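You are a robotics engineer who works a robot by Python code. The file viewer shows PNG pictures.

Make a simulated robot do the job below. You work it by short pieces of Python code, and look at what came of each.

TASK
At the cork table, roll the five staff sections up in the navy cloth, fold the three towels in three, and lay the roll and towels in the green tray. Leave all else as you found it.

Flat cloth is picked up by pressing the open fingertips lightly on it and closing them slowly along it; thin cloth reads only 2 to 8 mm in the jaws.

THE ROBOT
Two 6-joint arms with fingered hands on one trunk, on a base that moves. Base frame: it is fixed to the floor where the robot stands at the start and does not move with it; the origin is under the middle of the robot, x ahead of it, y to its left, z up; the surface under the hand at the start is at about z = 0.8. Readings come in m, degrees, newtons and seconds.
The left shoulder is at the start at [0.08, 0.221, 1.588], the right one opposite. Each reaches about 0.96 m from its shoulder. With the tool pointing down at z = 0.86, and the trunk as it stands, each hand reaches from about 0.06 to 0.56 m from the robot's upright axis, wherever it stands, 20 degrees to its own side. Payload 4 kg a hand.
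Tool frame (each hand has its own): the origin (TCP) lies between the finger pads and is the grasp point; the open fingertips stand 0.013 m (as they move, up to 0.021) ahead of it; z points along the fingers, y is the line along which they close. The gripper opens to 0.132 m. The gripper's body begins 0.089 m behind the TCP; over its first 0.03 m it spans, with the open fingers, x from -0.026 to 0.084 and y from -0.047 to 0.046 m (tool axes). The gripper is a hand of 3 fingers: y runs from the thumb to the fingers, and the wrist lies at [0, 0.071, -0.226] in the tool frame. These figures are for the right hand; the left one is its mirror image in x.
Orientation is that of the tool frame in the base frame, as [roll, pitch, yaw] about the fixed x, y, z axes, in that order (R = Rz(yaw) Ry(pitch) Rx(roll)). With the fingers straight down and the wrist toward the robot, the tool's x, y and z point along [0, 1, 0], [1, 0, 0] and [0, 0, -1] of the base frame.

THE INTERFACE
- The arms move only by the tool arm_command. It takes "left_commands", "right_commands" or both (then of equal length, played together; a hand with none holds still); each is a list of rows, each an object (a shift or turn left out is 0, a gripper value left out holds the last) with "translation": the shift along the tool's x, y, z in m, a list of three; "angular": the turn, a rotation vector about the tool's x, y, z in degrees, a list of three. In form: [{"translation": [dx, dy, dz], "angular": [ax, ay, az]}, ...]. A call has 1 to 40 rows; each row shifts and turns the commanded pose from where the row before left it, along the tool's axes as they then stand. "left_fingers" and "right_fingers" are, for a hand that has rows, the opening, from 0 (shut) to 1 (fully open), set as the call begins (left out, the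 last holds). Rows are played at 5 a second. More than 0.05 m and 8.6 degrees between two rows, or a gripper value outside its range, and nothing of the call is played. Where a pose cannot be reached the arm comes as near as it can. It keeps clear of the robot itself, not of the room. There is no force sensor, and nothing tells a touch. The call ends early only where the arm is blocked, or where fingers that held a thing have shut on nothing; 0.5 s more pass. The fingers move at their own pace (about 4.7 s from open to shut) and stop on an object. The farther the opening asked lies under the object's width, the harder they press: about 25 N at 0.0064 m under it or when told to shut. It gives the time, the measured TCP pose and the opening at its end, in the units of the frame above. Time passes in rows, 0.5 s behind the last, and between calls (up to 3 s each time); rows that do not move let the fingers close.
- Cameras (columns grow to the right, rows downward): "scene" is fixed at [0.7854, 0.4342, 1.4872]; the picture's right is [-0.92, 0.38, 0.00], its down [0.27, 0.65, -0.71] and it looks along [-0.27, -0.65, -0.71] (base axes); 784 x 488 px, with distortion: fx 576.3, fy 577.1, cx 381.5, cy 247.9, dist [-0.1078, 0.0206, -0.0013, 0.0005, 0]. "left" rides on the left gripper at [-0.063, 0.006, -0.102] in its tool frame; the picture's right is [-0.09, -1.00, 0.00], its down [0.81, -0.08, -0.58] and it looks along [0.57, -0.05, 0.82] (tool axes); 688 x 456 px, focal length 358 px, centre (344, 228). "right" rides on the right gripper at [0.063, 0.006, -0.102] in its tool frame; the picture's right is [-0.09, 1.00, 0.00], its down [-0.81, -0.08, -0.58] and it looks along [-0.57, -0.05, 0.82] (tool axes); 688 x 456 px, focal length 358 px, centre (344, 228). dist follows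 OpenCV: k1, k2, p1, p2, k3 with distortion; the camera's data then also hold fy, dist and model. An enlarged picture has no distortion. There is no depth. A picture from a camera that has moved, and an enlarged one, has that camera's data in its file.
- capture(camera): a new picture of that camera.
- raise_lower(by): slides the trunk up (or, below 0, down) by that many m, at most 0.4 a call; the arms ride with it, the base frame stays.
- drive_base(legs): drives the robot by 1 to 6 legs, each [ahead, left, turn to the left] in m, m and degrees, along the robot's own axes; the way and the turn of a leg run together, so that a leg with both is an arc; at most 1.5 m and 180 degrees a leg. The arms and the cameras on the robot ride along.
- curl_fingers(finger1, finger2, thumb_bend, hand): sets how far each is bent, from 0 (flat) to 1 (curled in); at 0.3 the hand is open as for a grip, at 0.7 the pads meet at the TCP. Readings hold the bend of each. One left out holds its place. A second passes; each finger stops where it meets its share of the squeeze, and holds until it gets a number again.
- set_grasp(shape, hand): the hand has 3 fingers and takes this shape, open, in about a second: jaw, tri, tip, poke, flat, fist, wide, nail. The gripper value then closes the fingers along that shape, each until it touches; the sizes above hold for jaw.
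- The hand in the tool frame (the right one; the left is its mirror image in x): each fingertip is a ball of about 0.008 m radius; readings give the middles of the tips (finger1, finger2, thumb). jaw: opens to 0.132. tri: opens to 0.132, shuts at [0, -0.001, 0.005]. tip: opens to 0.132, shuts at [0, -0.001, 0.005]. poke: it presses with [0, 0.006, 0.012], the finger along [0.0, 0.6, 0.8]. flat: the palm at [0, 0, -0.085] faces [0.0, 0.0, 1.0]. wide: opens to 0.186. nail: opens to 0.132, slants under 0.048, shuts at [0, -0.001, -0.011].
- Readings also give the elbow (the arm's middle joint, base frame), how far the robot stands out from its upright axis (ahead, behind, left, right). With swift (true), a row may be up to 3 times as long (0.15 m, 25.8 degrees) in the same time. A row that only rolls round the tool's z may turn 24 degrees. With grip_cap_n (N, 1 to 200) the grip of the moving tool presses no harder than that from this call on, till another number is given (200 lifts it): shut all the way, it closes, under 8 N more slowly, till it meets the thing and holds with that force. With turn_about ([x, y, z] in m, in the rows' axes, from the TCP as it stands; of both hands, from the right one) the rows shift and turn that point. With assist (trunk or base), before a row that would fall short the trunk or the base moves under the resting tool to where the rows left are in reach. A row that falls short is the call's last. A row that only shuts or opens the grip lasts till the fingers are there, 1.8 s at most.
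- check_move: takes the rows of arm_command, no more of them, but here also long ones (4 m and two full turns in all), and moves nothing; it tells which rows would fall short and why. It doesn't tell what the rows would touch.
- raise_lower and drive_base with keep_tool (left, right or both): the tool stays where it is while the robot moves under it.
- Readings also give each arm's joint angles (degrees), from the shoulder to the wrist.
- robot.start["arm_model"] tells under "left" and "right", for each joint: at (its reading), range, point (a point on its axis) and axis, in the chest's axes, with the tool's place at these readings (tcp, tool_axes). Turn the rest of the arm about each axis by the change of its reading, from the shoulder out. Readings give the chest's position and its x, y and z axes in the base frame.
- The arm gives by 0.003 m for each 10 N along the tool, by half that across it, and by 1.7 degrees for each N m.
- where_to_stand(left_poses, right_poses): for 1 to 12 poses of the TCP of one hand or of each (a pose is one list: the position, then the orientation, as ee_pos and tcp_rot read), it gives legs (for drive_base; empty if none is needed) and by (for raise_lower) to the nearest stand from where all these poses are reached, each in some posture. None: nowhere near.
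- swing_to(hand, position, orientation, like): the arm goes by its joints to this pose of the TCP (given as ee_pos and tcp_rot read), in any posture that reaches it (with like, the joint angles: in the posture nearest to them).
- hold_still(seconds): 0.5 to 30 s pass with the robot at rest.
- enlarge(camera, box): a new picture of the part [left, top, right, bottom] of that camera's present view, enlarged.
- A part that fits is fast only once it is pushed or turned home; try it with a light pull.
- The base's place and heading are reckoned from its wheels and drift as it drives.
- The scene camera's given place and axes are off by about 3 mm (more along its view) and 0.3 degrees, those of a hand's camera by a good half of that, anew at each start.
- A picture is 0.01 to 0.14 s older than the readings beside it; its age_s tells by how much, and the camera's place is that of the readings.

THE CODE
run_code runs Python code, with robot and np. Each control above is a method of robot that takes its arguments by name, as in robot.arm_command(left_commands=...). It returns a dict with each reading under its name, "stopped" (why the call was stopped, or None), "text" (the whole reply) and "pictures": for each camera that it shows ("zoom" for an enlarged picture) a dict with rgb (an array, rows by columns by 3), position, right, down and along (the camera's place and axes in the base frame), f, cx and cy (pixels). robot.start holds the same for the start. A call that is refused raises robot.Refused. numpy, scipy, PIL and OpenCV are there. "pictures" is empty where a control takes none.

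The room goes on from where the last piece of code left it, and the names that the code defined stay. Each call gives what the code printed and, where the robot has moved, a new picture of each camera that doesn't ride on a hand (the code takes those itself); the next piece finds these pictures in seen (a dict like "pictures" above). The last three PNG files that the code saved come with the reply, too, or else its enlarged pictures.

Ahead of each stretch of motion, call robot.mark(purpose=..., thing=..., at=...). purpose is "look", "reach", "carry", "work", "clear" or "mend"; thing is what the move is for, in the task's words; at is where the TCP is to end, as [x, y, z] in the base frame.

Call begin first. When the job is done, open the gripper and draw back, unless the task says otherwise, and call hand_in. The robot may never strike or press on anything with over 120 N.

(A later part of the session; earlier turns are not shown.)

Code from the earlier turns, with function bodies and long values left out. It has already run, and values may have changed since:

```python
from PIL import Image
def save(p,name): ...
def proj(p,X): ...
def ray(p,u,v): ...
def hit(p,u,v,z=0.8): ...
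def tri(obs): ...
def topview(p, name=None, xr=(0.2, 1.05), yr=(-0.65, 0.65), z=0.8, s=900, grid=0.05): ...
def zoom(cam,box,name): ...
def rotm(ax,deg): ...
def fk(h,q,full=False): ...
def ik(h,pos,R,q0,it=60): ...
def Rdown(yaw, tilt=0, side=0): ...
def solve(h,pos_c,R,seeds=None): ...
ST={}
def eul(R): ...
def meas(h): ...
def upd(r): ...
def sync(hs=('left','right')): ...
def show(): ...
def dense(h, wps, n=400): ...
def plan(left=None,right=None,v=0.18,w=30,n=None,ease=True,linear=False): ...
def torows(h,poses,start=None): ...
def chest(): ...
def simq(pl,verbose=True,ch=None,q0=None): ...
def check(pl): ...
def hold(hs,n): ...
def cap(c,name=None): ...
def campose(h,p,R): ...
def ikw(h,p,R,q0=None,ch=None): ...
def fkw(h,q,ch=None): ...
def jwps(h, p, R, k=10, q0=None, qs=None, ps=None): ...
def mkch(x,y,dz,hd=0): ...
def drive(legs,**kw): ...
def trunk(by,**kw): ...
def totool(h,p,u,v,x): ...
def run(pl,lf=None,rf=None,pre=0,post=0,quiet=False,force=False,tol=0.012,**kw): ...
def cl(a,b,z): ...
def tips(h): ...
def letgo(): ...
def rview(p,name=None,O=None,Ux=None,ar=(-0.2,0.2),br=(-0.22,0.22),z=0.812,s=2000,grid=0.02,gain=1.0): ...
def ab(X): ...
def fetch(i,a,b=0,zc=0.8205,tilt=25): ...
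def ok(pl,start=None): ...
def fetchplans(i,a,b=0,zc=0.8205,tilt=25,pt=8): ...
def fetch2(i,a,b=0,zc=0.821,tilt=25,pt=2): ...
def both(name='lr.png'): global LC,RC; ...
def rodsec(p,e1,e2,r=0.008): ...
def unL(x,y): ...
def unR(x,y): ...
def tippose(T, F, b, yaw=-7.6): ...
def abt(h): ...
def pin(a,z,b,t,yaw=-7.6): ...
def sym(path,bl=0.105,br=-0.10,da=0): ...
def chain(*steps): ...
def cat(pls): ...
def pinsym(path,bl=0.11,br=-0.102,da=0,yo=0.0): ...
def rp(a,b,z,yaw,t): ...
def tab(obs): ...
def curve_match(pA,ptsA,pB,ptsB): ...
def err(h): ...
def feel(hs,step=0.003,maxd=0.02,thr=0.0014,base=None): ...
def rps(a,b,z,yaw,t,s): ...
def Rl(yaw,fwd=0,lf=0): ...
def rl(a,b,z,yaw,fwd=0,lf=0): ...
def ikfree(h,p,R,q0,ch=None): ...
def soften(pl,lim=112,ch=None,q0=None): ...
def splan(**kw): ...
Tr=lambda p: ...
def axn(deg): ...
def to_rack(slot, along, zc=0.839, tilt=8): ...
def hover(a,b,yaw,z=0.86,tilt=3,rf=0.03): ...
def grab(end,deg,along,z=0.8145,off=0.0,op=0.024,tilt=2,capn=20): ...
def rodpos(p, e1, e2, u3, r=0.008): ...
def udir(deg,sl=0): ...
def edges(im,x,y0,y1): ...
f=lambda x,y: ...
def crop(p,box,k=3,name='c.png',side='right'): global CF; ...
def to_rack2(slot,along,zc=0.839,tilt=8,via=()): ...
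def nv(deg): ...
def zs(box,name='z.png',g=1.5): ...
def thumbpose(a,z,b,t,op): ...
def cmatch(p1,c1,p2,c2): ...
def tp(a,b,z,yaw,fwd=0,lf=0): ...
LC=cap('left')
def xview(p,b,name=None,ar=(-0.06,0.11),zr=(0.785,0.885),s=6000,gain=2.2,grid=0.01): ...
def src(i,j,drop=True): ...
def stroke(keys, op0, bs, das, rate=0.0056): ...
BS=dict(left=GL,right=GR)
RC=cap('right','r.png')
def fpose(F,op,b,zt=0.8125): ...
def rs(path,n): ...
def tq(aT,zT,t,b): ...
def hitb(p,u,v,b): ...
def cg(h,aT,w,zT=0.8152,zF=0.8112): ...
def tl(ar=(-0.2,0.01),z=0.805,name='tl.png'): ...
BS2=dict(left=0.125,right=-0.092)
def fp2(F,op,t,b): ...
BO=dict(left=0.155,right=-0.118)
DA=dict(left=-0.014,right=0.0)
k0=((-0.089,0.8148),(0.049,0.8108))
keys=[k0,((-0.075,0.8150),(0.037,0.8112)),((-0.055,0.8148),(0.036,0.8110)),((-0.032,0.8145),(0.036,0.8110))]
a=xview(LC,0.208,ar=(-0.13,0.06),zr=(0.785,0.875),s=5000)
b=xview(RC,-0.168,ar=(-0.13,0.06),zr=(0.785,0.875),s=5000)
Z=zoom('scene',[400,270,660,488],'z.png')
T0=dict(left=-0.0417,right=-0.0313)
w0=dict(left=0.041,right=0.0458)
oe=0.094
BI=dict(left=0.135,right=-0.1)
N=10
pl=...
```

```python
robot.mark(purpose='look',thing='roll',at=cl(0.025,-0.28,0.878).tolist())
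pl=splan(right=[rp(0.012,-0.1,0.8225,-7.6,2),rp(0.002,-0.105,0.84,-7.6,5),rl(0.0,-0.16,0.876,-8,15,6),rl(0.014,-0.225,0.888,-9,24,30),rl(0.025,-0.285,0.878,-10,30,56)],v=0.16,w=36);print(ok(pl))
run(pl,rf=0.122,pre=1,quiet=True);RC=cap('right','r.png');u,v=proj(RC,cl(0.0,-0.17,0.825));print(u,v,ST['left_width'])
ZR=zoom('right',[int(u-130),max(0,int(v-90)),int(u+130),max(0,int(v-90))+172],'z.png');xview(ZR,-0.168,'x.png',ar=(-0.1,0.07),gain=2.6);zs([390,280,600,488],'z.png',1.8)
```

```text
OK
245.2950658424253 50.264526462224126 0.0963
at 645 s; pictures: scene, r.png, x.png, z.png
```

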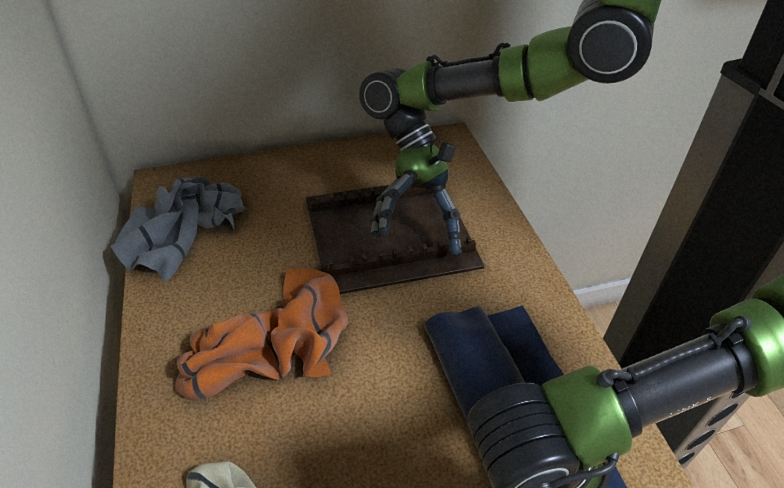

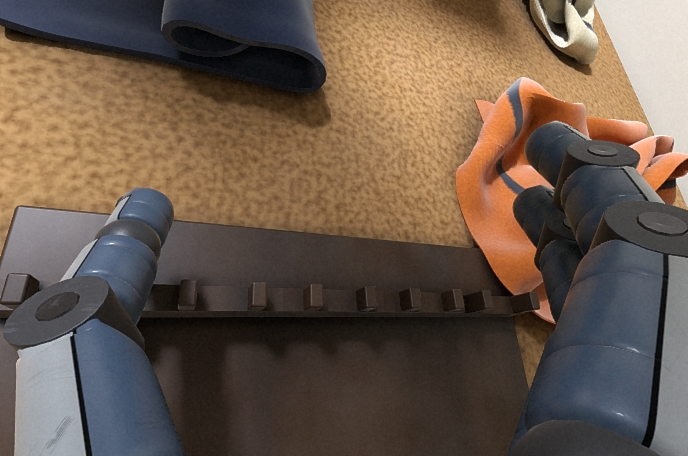

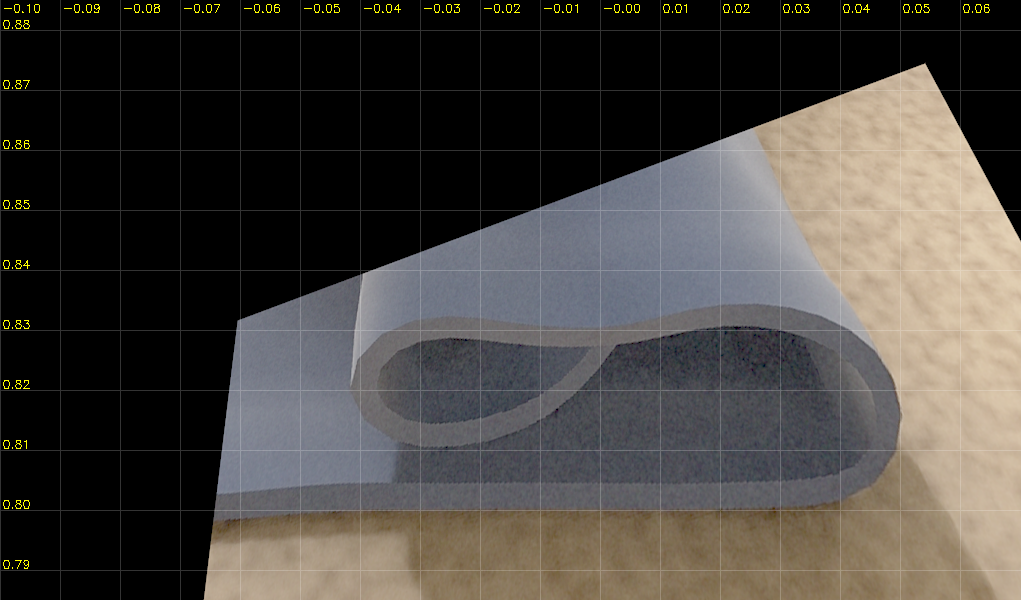

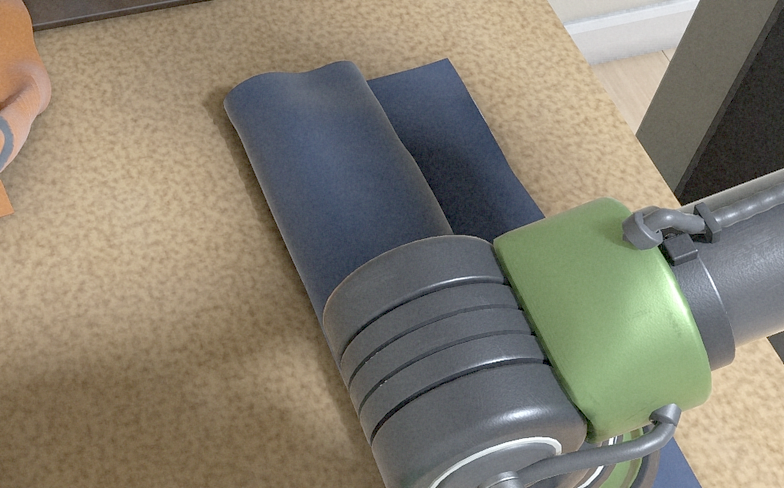

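```python
op=0.034;BS2=dict(left=0.122,right=-0.092);DA=dict(left=-0.013,right=0.0)
robot.mark(purpose='mend',thing='roll',at=cl(-0.02,0.122,0.86).tolist())
L=[rp(-0.005,0.135,0.822,-7.6,4),rp(-0.018,0.133,0.845,-7.6,10),rp(-0.02,0.128,0.875,-7.6,20),thumbpose(-0.028+DA['left'],0.856,BS2['left'],28,op)]
R_=[rl(0.012,-0.225,0.89,-9,26,32),rl(0.0,-0.16,0.895,-8,25,12),rl(-0.005,-0.11,0.888,-7.6,26,2),thumbpose(-0.028,0.856,BS2['right'],28,op)]
pl=splan(left=L,right=R_,n=15);print(ok(pl))
run(pl,lf=0.1,rf=op,quiet=True);print(ST['left_width'],ST['right_width'])
run(plan(**{h:[thumbpose(-0.028+DA[h],0.848,BS2[h],28,op)] for h in BS},n=11),lf=op,quiet=True);print(ST['left_width'],ST['right_width'],abt('left'),abt('right'));both('a.png')
feel(['left','right'],step=0.004,maxd=0.0235,thr=0.0011);print(abt('left'),abt('right'));both();zs([390,280,640,488],'z.png',1.8)
```

```text
OK
0.0999 0.0331
0.0336 0.0329 [[0.0046, 0.1093, 0.8691], [0.0036, 0.1335, 0.8688], [-0.0415, 0.1202, 0.8477]] [[0.0175, -0.079, 0.8704], [0.0181, -0.1032, 0.8715], [-0.0284, -0.0909, 0.8479]]
{'left': (np.float64(0.8593), np.float64(0.2)), 'right': (np.float64(0.8593), np.float64(0.8))}
{'left': (np.float64(0.8553), np.float64(0.3)), 'right': (np.float64(0.8553), np.float64(1.8))}
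{'left': (np.float64(0.8513), np.float64(1.2)), 'right': (np.float64(0.8553), np.float64(2.7))}
[[0.0035, 0.1089, 0.8582], [0.0025, 0.1331, 0.858], [-0.0419, 0.1203, 0.8365]] [[0.0166, -0.0782, 0.8651], [0.0173, -0.1024, 0.8661], [-0.0272, -0.09, 0.843]]
at 655 s; pictures: scene, a.png, lr.png, z.png
```

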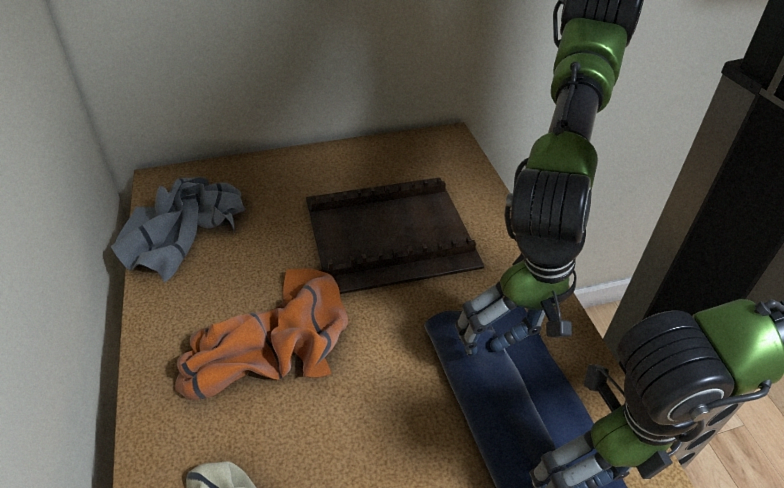

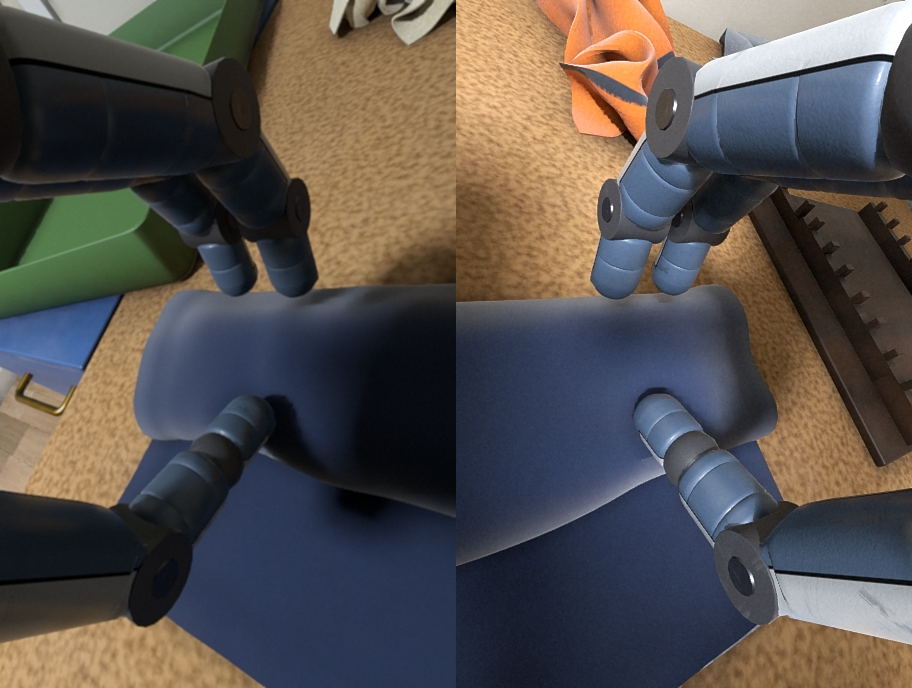

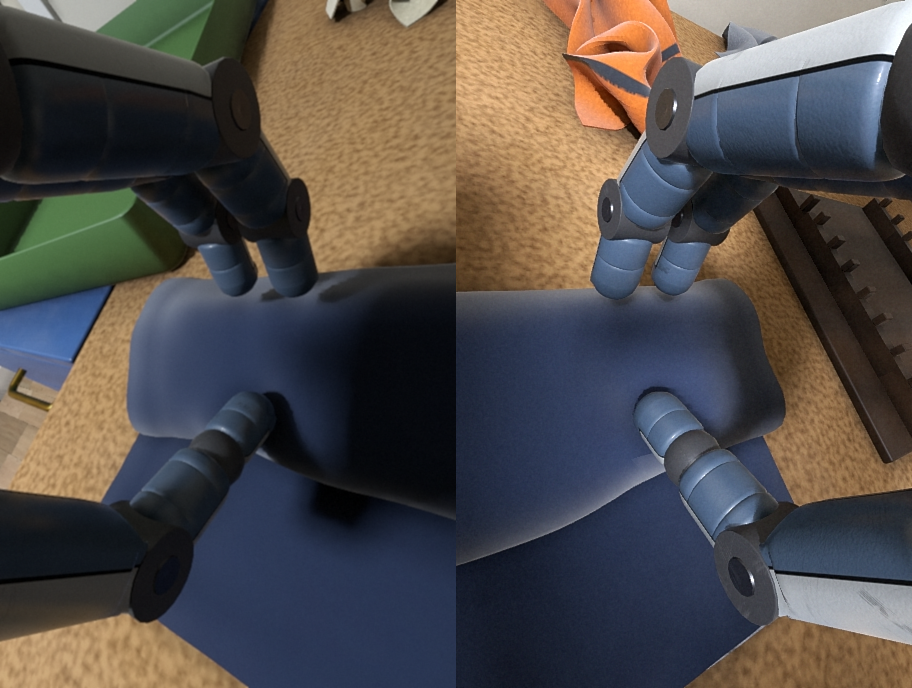

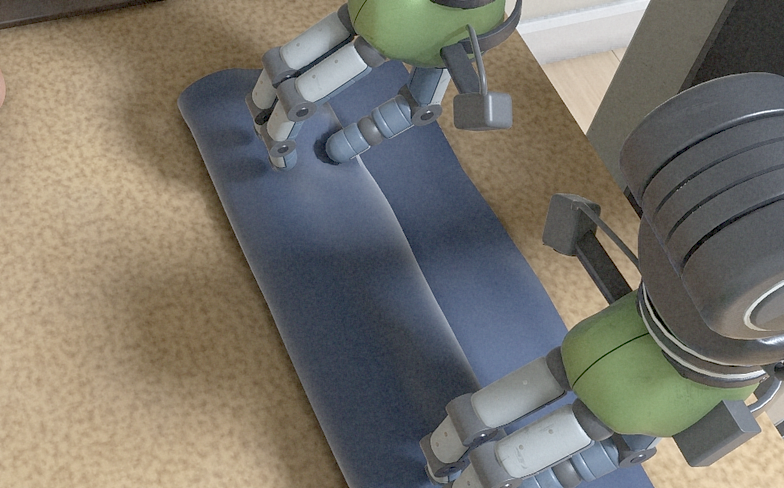

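```python
pR=[(-0.005,0.8405,27),(0.02,0.8365,26),(0.045,0.835,26)];pL=[(-0.019,0.8365,27),(0.006,0.8355,26),(0.031,0.8345,26)]
pl=splan(left=[thumbpose(a,z,BS2['left'],t,op) for a,z,t in pL],right=[thumbpose(a,z,BS2['right'],t,op) for a,z,t in pR],v=0.045);print(ok(pl))
robot.mark(purpose='mend',thing='roll',at=pl['left'][-1][0].tolist())
run(pl,quiet=True);print(abt('left'),abt('right'),err('left'),err('right'));both();zs([370,270,630,488],'z.png',1.8);tl((-0.14,0.12),z=0.815)
```

```text
OK
[[0.0773, 0.1094, 0.8537], [0.0765, 0.1336, 0.8536], [0.0312, 0.121, 0.8336]] [[0.091, -0.0787, 0.8557], [0.0917, -0.1029, 0.8567], [0.0464, -0.0905, 0.8351]] [ 0.    -0.001 -0.001] [0.001 0.001 0.   ]
at 658 s; pictures: scene, lr.png, z.png, tl.png
```

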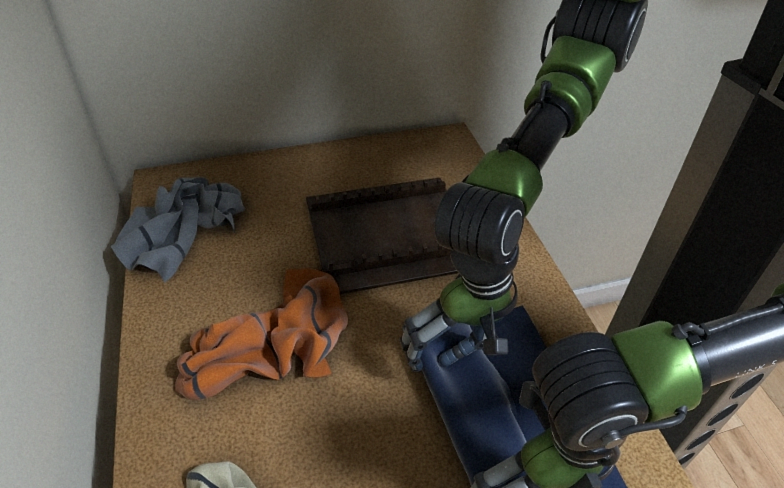

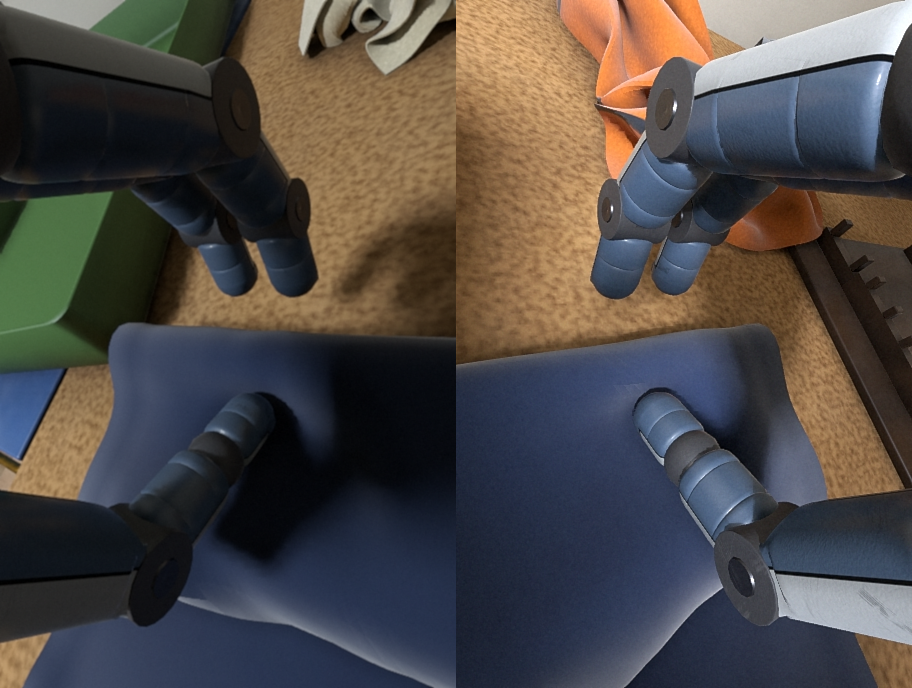

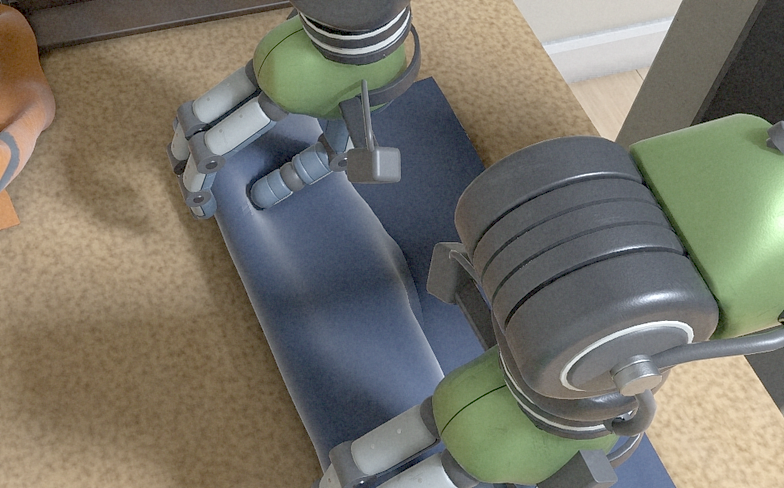

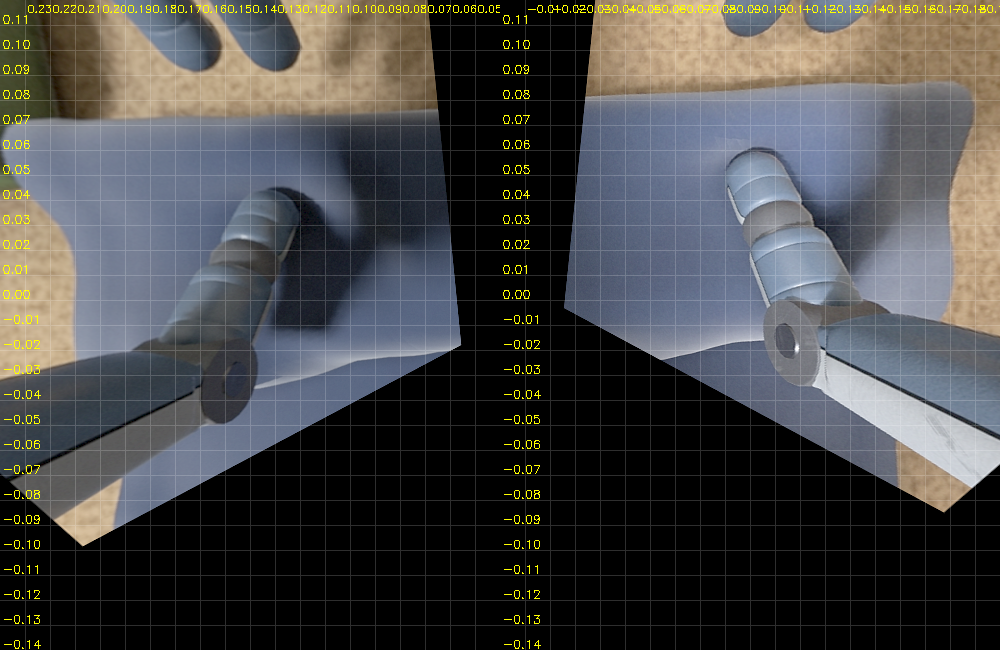

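```python
robot.mark(purpose='look',thing='roll',at=cl(0.04,-0.285,0.878).tolist())
L=[thumbpose(0.028,0.85,0.122,26,op),rp(0.03,0.124,0.885,-7.6,22),rp(0.02,0.125,0.90,-7.6,20),rp(0.015,0.125,0.905,-7.6,20)]
R_=[thumbpose(0.044,0.853,-0.095,26,op),rl(0.05,-0.16,0.895,-8,25,12),rl(0.045,-0.23,0.892,-9,27,34),rl(0.04,-0.29,0.878,-10,31,58)]
pl=splan(left=L,right=R_,n=13);print(ok(pl))
run(pl,lf=0.11,rf=0.11,quiet=True);both();u,v=proj(RC,cl(0.025,-0.17,0.825));print(u,v)
ZR=zoom('right',[int(u-130),max(0,int(v-90)),int(u+130),max(0,int(v-90))+172],'z.png');xview(ZR,-0.168,'x.png',ar=(-0.07,0.1),gain=2.6);zs([380,280,600,488],'z.png',1.8)
```

```text
OK
264.90106452256833 54.91881807509429
at 661 s; pictures: scene, lr.png, x.png, z.png
```

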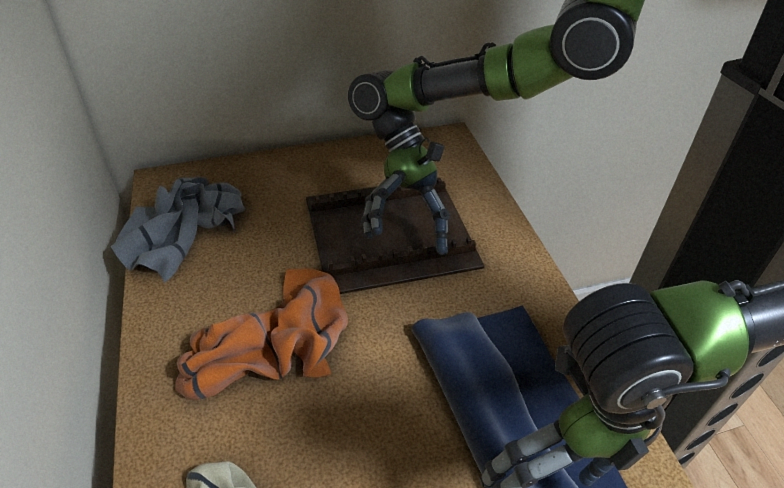

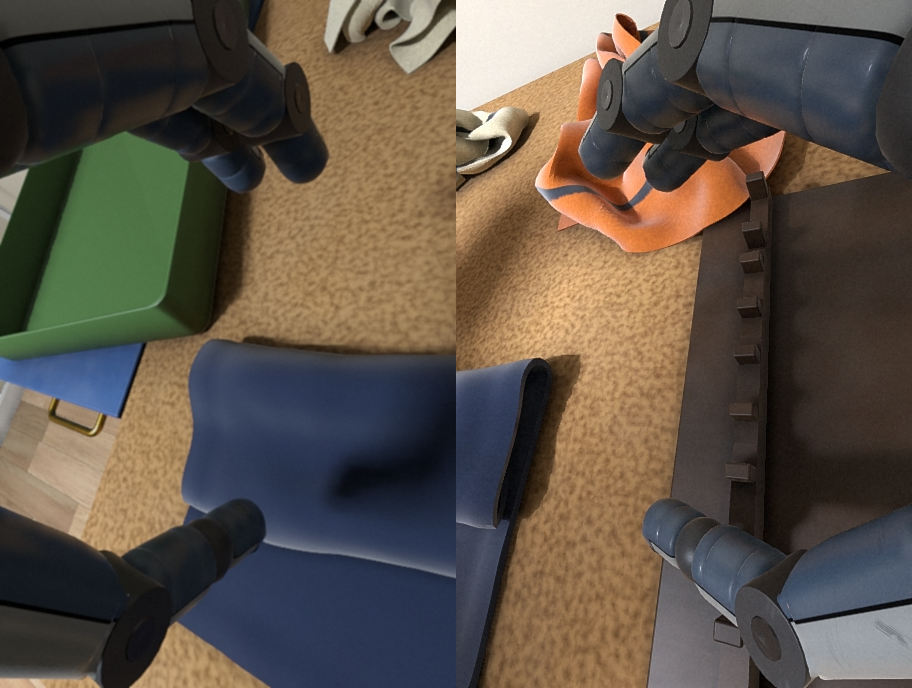

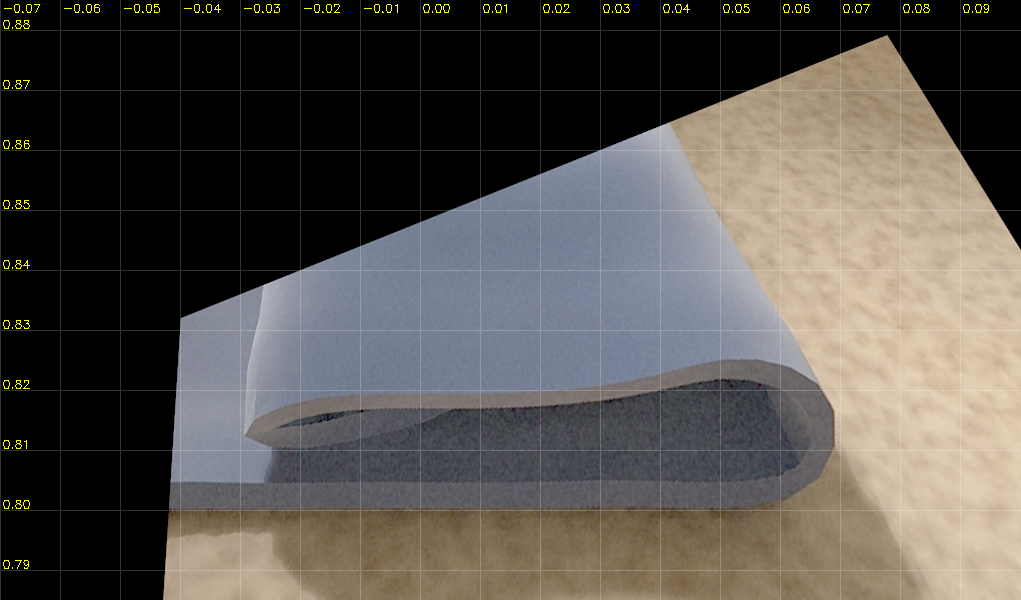

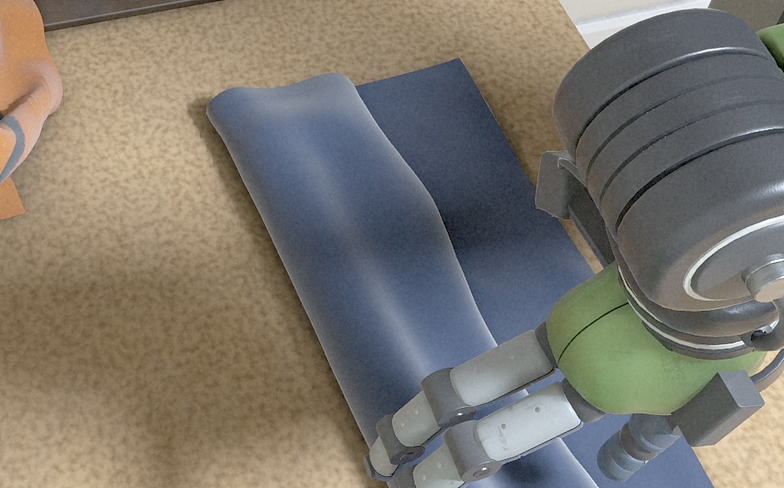

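```python
BP=dict(left=0.15,right=-0.112)
robot.mark(purpose='mend',thing='navy cloth',at=cl(-0.028,0.15,0.85).tolist())
L=[rp(0.005,0.13,0.90,-7.6,20),rp(-0.01,0.14,0.885,-7.6,19),rp(-0.025,BP['left'],0.868,-7.6,18),rp(-0.03,BP['left'],0.858,-7.6,18)]
R_=[rl(0.025,-0.225,0.89,-9,26,34),rl(0.005,-0.16,0.888,-8,22,12),rl(-0.01,-0.12,0.872,-7.6,19,2),rp(-0.015,BP['right'],0.858,-7.6,18)]
pl=splan(left=L,right=R_,n=14);print(ok(pl))
LC0=LC
run(pl,lf=0.04,rf=0.04,quiet=True);both();print(abt('left'),abt('right'))
a=rview(LC,ar=(-0.08,0.1),br=(0.07,0.25),z=0.814,s=2800,gain=2.0,grid=0.01);b=rview(RC,ar=(-0.08,0.1),br=(-0.21,-0.03),z=0.814,s=2800,gain=2.0,grid=0.01);n=min(len(a),len(b))
Image.fromarray(np.hstack([a[:n],b[:n]])).save('tl.png')
S_=cap('scene');print([ab(hit(S_,u,v,0.805)).round(3).tolist() for u,v in [(347,322),(340,340),(326,358),(331,376),(303,376)]])
```

```text
OK
[[-0.0013, 0.1366, 0.8612], [-0.0011, 0.1617, 0.8612], [-0.0557, 0.1489, 0.8448]] [[0.0147, -0.0989, 0.8622], [0.0139, -0.1225, 0.862], [-0.0405, -0.1103, 0.8447]]
[[0.161, -0.212, 0.805], [0.178, -0.183, 0.805], [0.203, -0.157, 0.805], [0.203, -0.126, 0.805], [0.24, -0.136, 0.805]]
at 665 s; pictures: scene, lr.png, tl.png
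```

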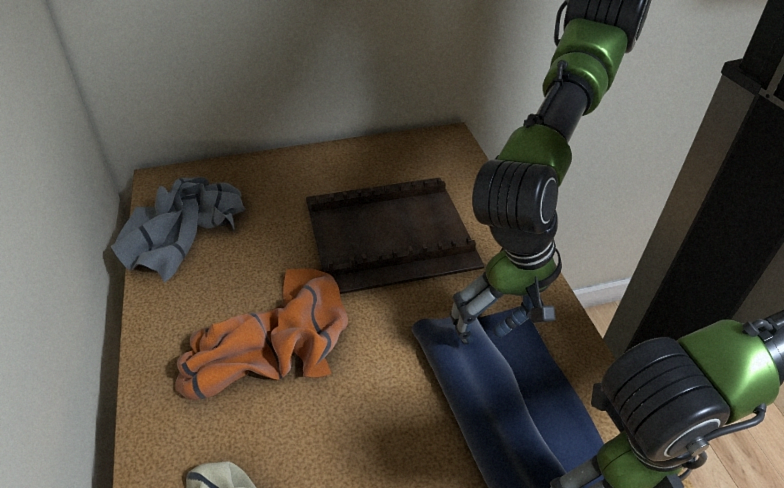

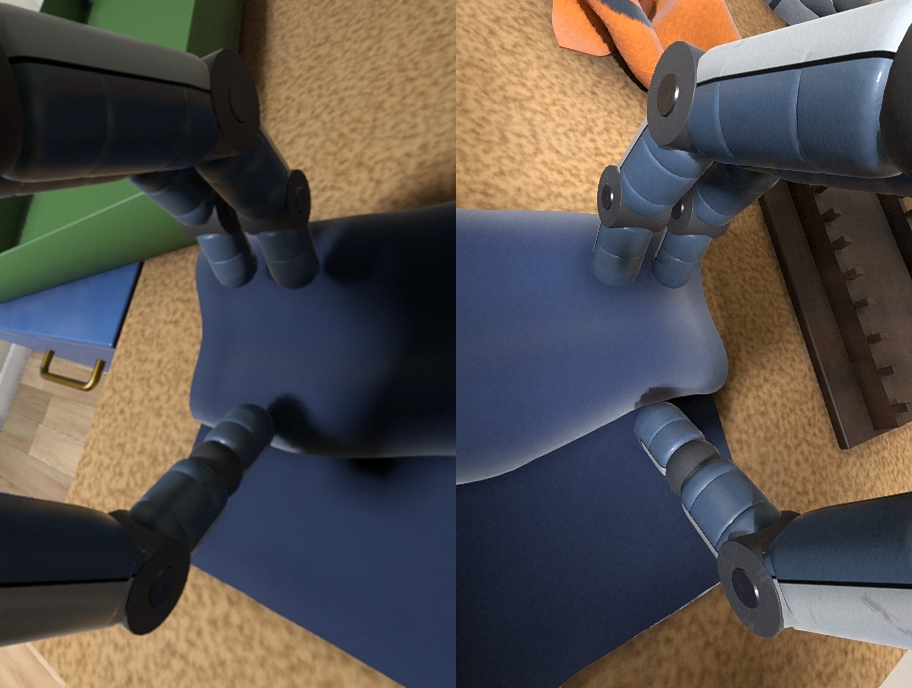

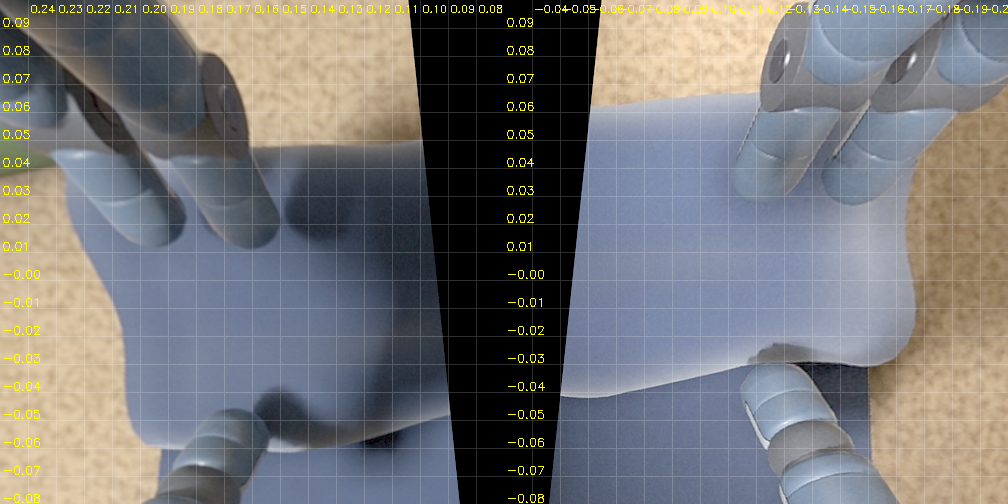

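```python
KL=[((-0.076,0.8137),(-0.031,0.830)),((-0.063,0.8145),(-0.031,0.830)),((-0.047,0.824),(-0.032,0.830))]
KR=[((-0.046,0.8137),(-0.001,0.838)),((-0.031,0.8175),(-0.002,0.838)),((-0.0175,0.832),(-0.003,0.839))]
oL=tippose(*KL[0],0)[1];oR=tippose(*KR[0],0)[1]
pl=splan(left=[tippose((-0.077,0.832),(-0.03,0.848),BP['left'])[0],tippose(*KL[0],BP['left'])[0]],right=[tippose((-0.047,0.83),(0.0,0.852),BP['right'])[0],tippose(*KR[0],BP['right'])[0]],n=6);print(ok(pl),oL,oR)
run(pl,lf=oL,rf=oR,quiet=True);print(ST['left_width'],ST['right_width'],abt('left'),abt('right'),err('left'),err('right'));both('a.png')
pl=plan(left=[tippose(*k,BP['left'])[0] for k in KL[1:]],right=[tippose(*k,BP['right'])[0] for k in KR[1:]],n=6,ease=False,linear=True)
run(pl,lf=0,rf=0,grip_cap_n=20,post=1,quiet=True);print(ST['left_width'],ST['right_width'],abt('left'),abt('right'));both()
```

```text
OK 0.03186115335008131 0.03514186152263134
0.0317 0.0374 [[-0.0279, 0.1371, 0.8294], [-0.0295, 0.1613, 0.8301], [-0.0763, 0.15, 0.8141]] [[0.0027, -0.0981, 0.8392], [0.003, -0.1221, 0.8402], [-0.0452, -0.1104, 0.8154]] [ 0.001 -0.001  0.001] [0.002 0.001 0.001]
0.003 0.0123 [[-0.0331, 0.1378, 0.8319], [-0.0334, 0.162, 0.8289], [-0.0501, 0.1498, 0.826]] [[-0.0005, -0.0984, 0.8435], [0.0014, -0.1225, 0.8439], [-0.0156, -0.1106, 0.8384]]
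at 669 s; pictures: scene, a.png, lr.png
```

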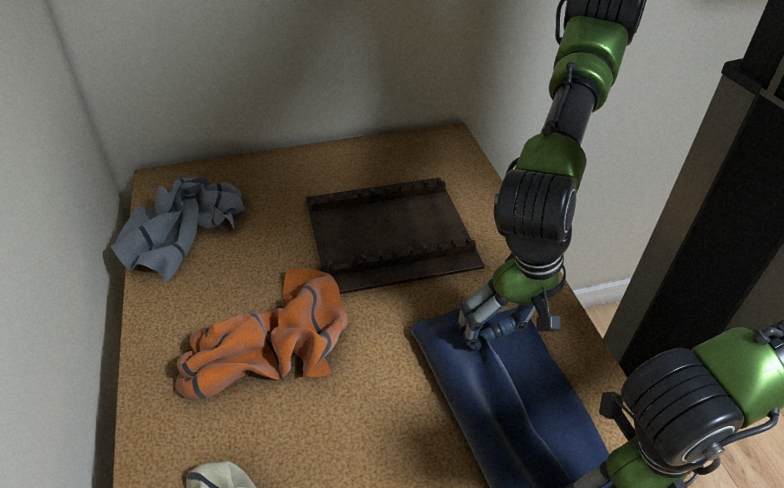

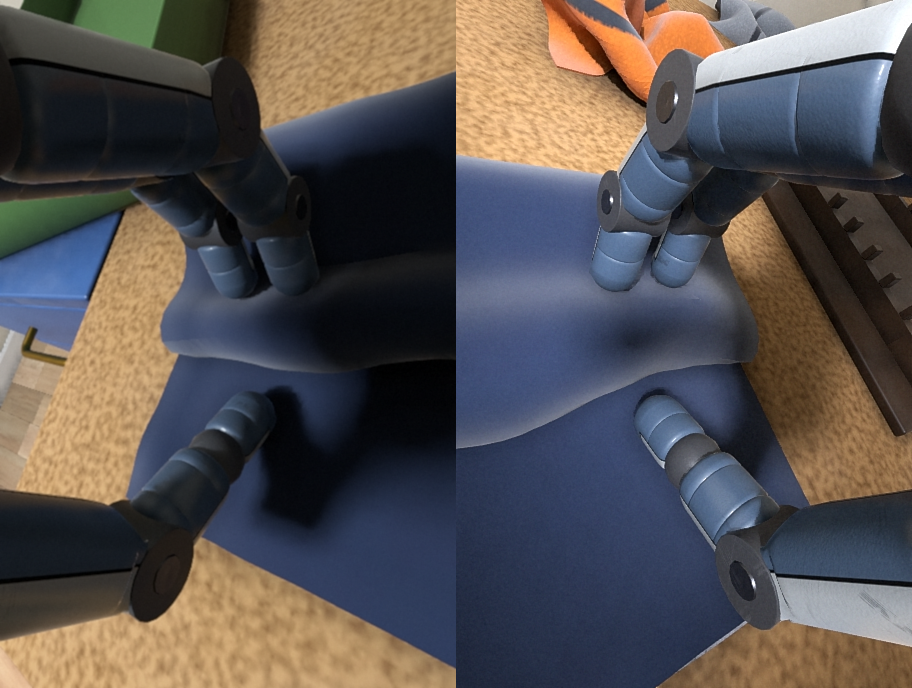

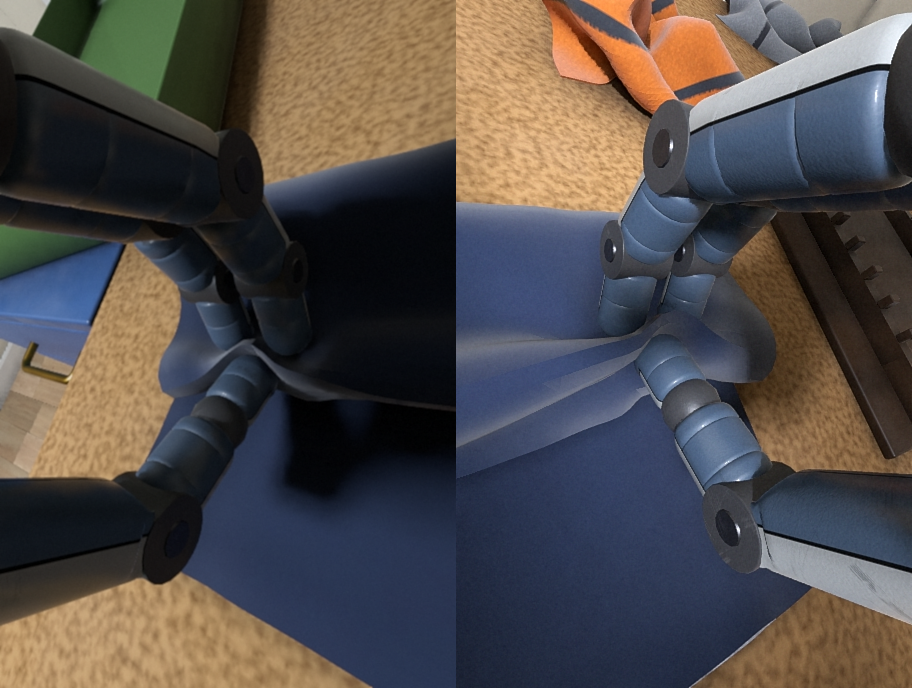

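```python
pl=splan(left=[pin(-0.03,0.85,0.15,23),pin(-0.005,0.878,0.149,24),pin(0.03,0.895,0.148,24)],right=[pin(0.0,0.86,-0.112,26),pin(0.02,0.883,-0.111,25),pin(0.05,0.897,-0.11,24)],v=0.07);print(ok(pl))
run(pl,quiet=True);print(ST['left_width'],ST['right_width'],abt('left'),abt('right'));both();zs([370,270,630,488],'z.png',1.8)
```

```text
OK
0.0027 0.0116 [[0.0367, 0.1356, 0.8985], [0.0365, 0.1601, 0.8965], [0.0227, 0.1471, 0.8934]] [[0.0637, -0.0964, 0.9046], [0.0654, -0.1205, 0.9049], [0.0483, -0.1085, 0.8999]]
at 672 s; pictures: scene, lr.png, z.png
```

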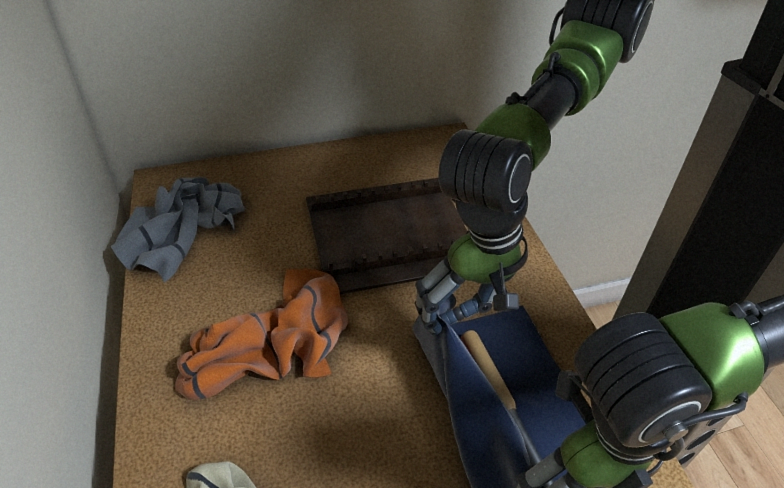

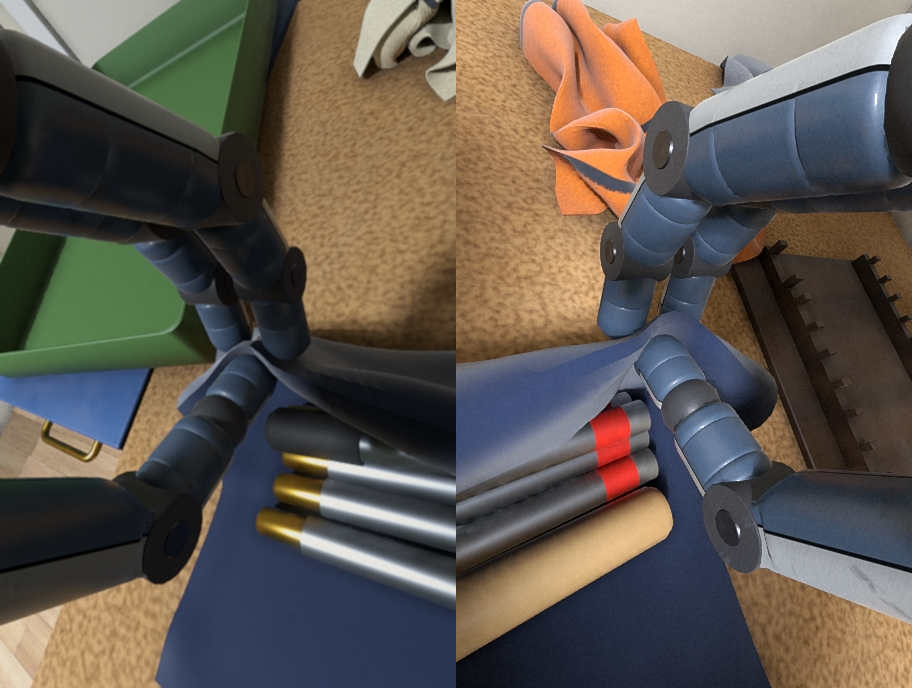

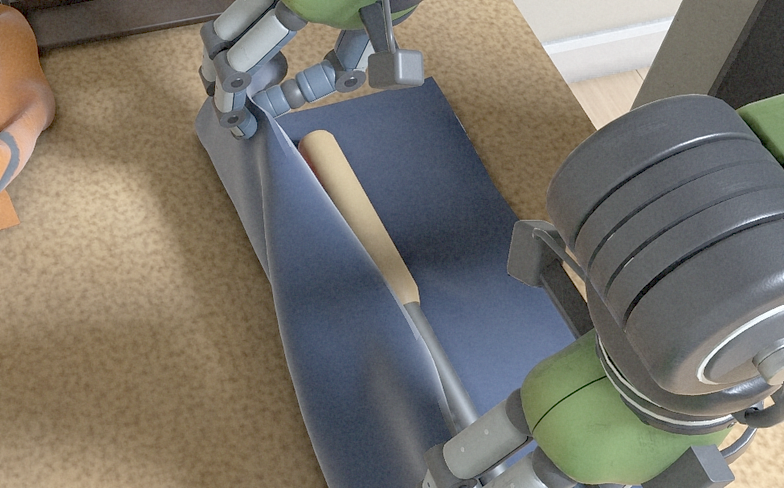

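```python
pl=splan(left=[pin(0.08,0.892,0.148,23),pin(0.125,0.865,0.148,19),pin(0.147,0.83,0.148,14)],right=[pin(0.095,0.89,-0.11,23),pin(0.135,0.863,-0.11,19),pin(0.153,0.832,-0.11,14)],v=0.1);print(ok(pl))
run(pl,quiet=True);print(ST['left_width'],ST['right_width'],abt('left'),abt('right'));both();zs([310,280,570,488],'z.png',1.8)
```

```text
OK
0.0027 0.0103 [[0.154, 0.1357, 0.8322], [0.1539, 0.1601, 0.8313], [0.1395, 0.1472, 0.8296]] [[0.1671, -0.0957, 0.8372], [0.1689, -0.1198, 0.8374], [0.1513, -0.1083, 0.8349]]
at 678 s; pictures: scene, lr.png, z.png
```

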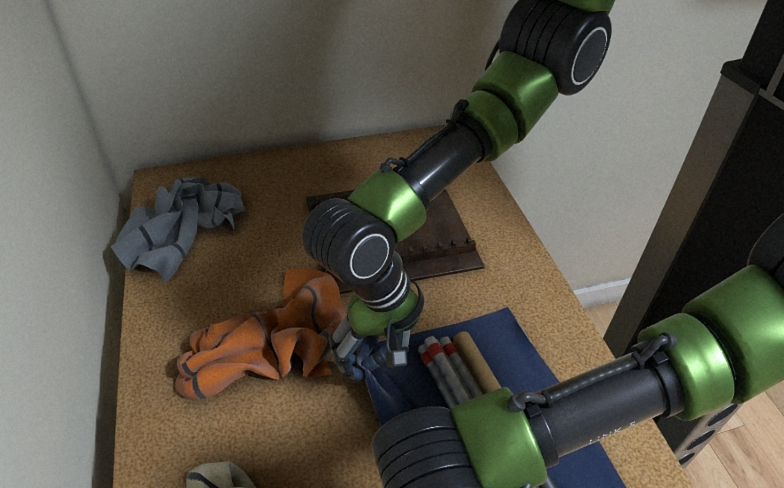

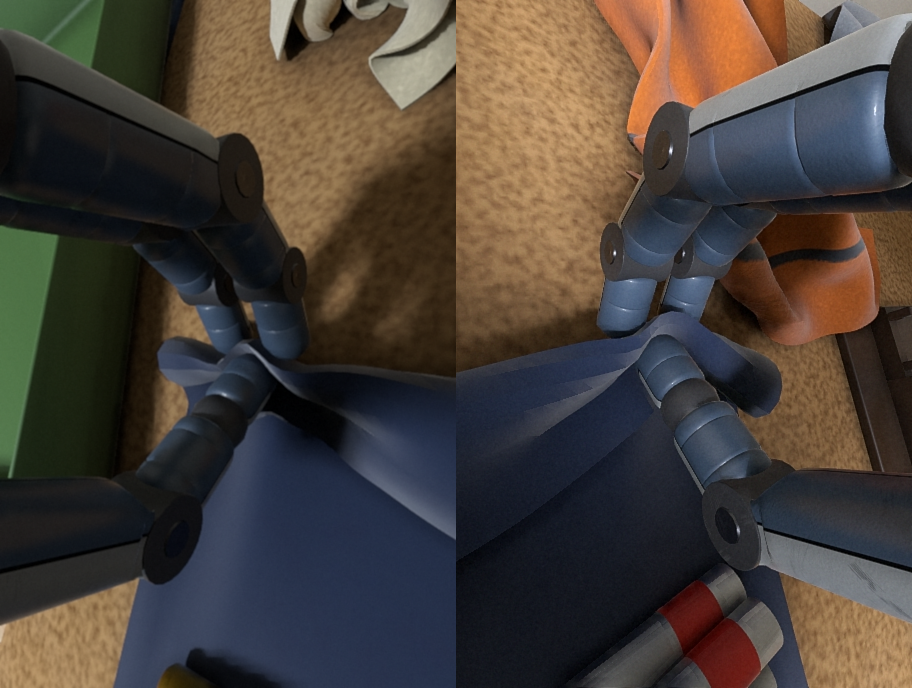

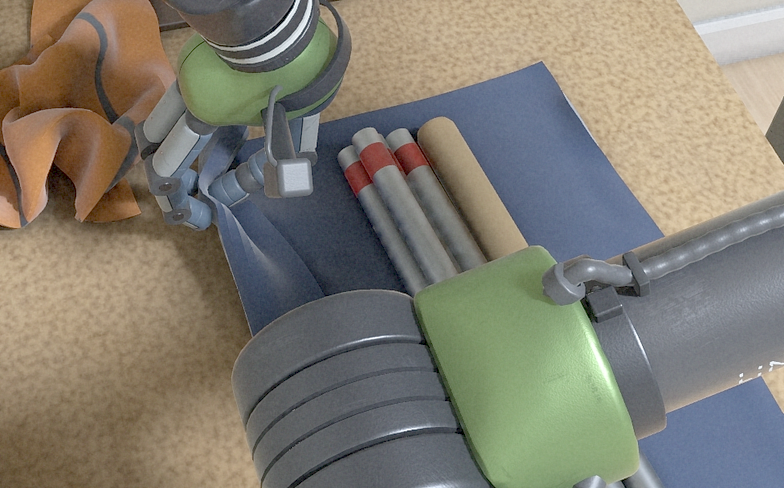

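```python
pl=splan(left=[pin(0.147,0.832,0.148,14),pin(0.145,0.85,0.146,15),rp(0.125,0.14,0.875,-7.6,17)],right=[pin(0.153,0.834,-0.11,14),pin(0.151,0.852,-0.108,15),rp(0.13,-0.102,0.875,-7.6,17)],n=7)
run(pl,lf=0.045,rf=0.045,pre=3,quiet=True);both();zs([310,280,570,488],'z.png',1.8)
a=rview(LC,ar=(0.02,0.24),br=(0.06,0.24),z=0.81,s=2800,gain=2.0,grid=0.01);b=rview(RC,ar=(0.02,0.24),br=(-0.2,-0.02),z=0.81,s=2800,gain=2.0,grid=0.01);n=min(len(a),len(b))
Image.fromarray(np.hstack([a[:n],b[:n]])).save('tl.png')
```

```text
at 681 s; pictures: scene, lr.png, z.png, tl.png
```

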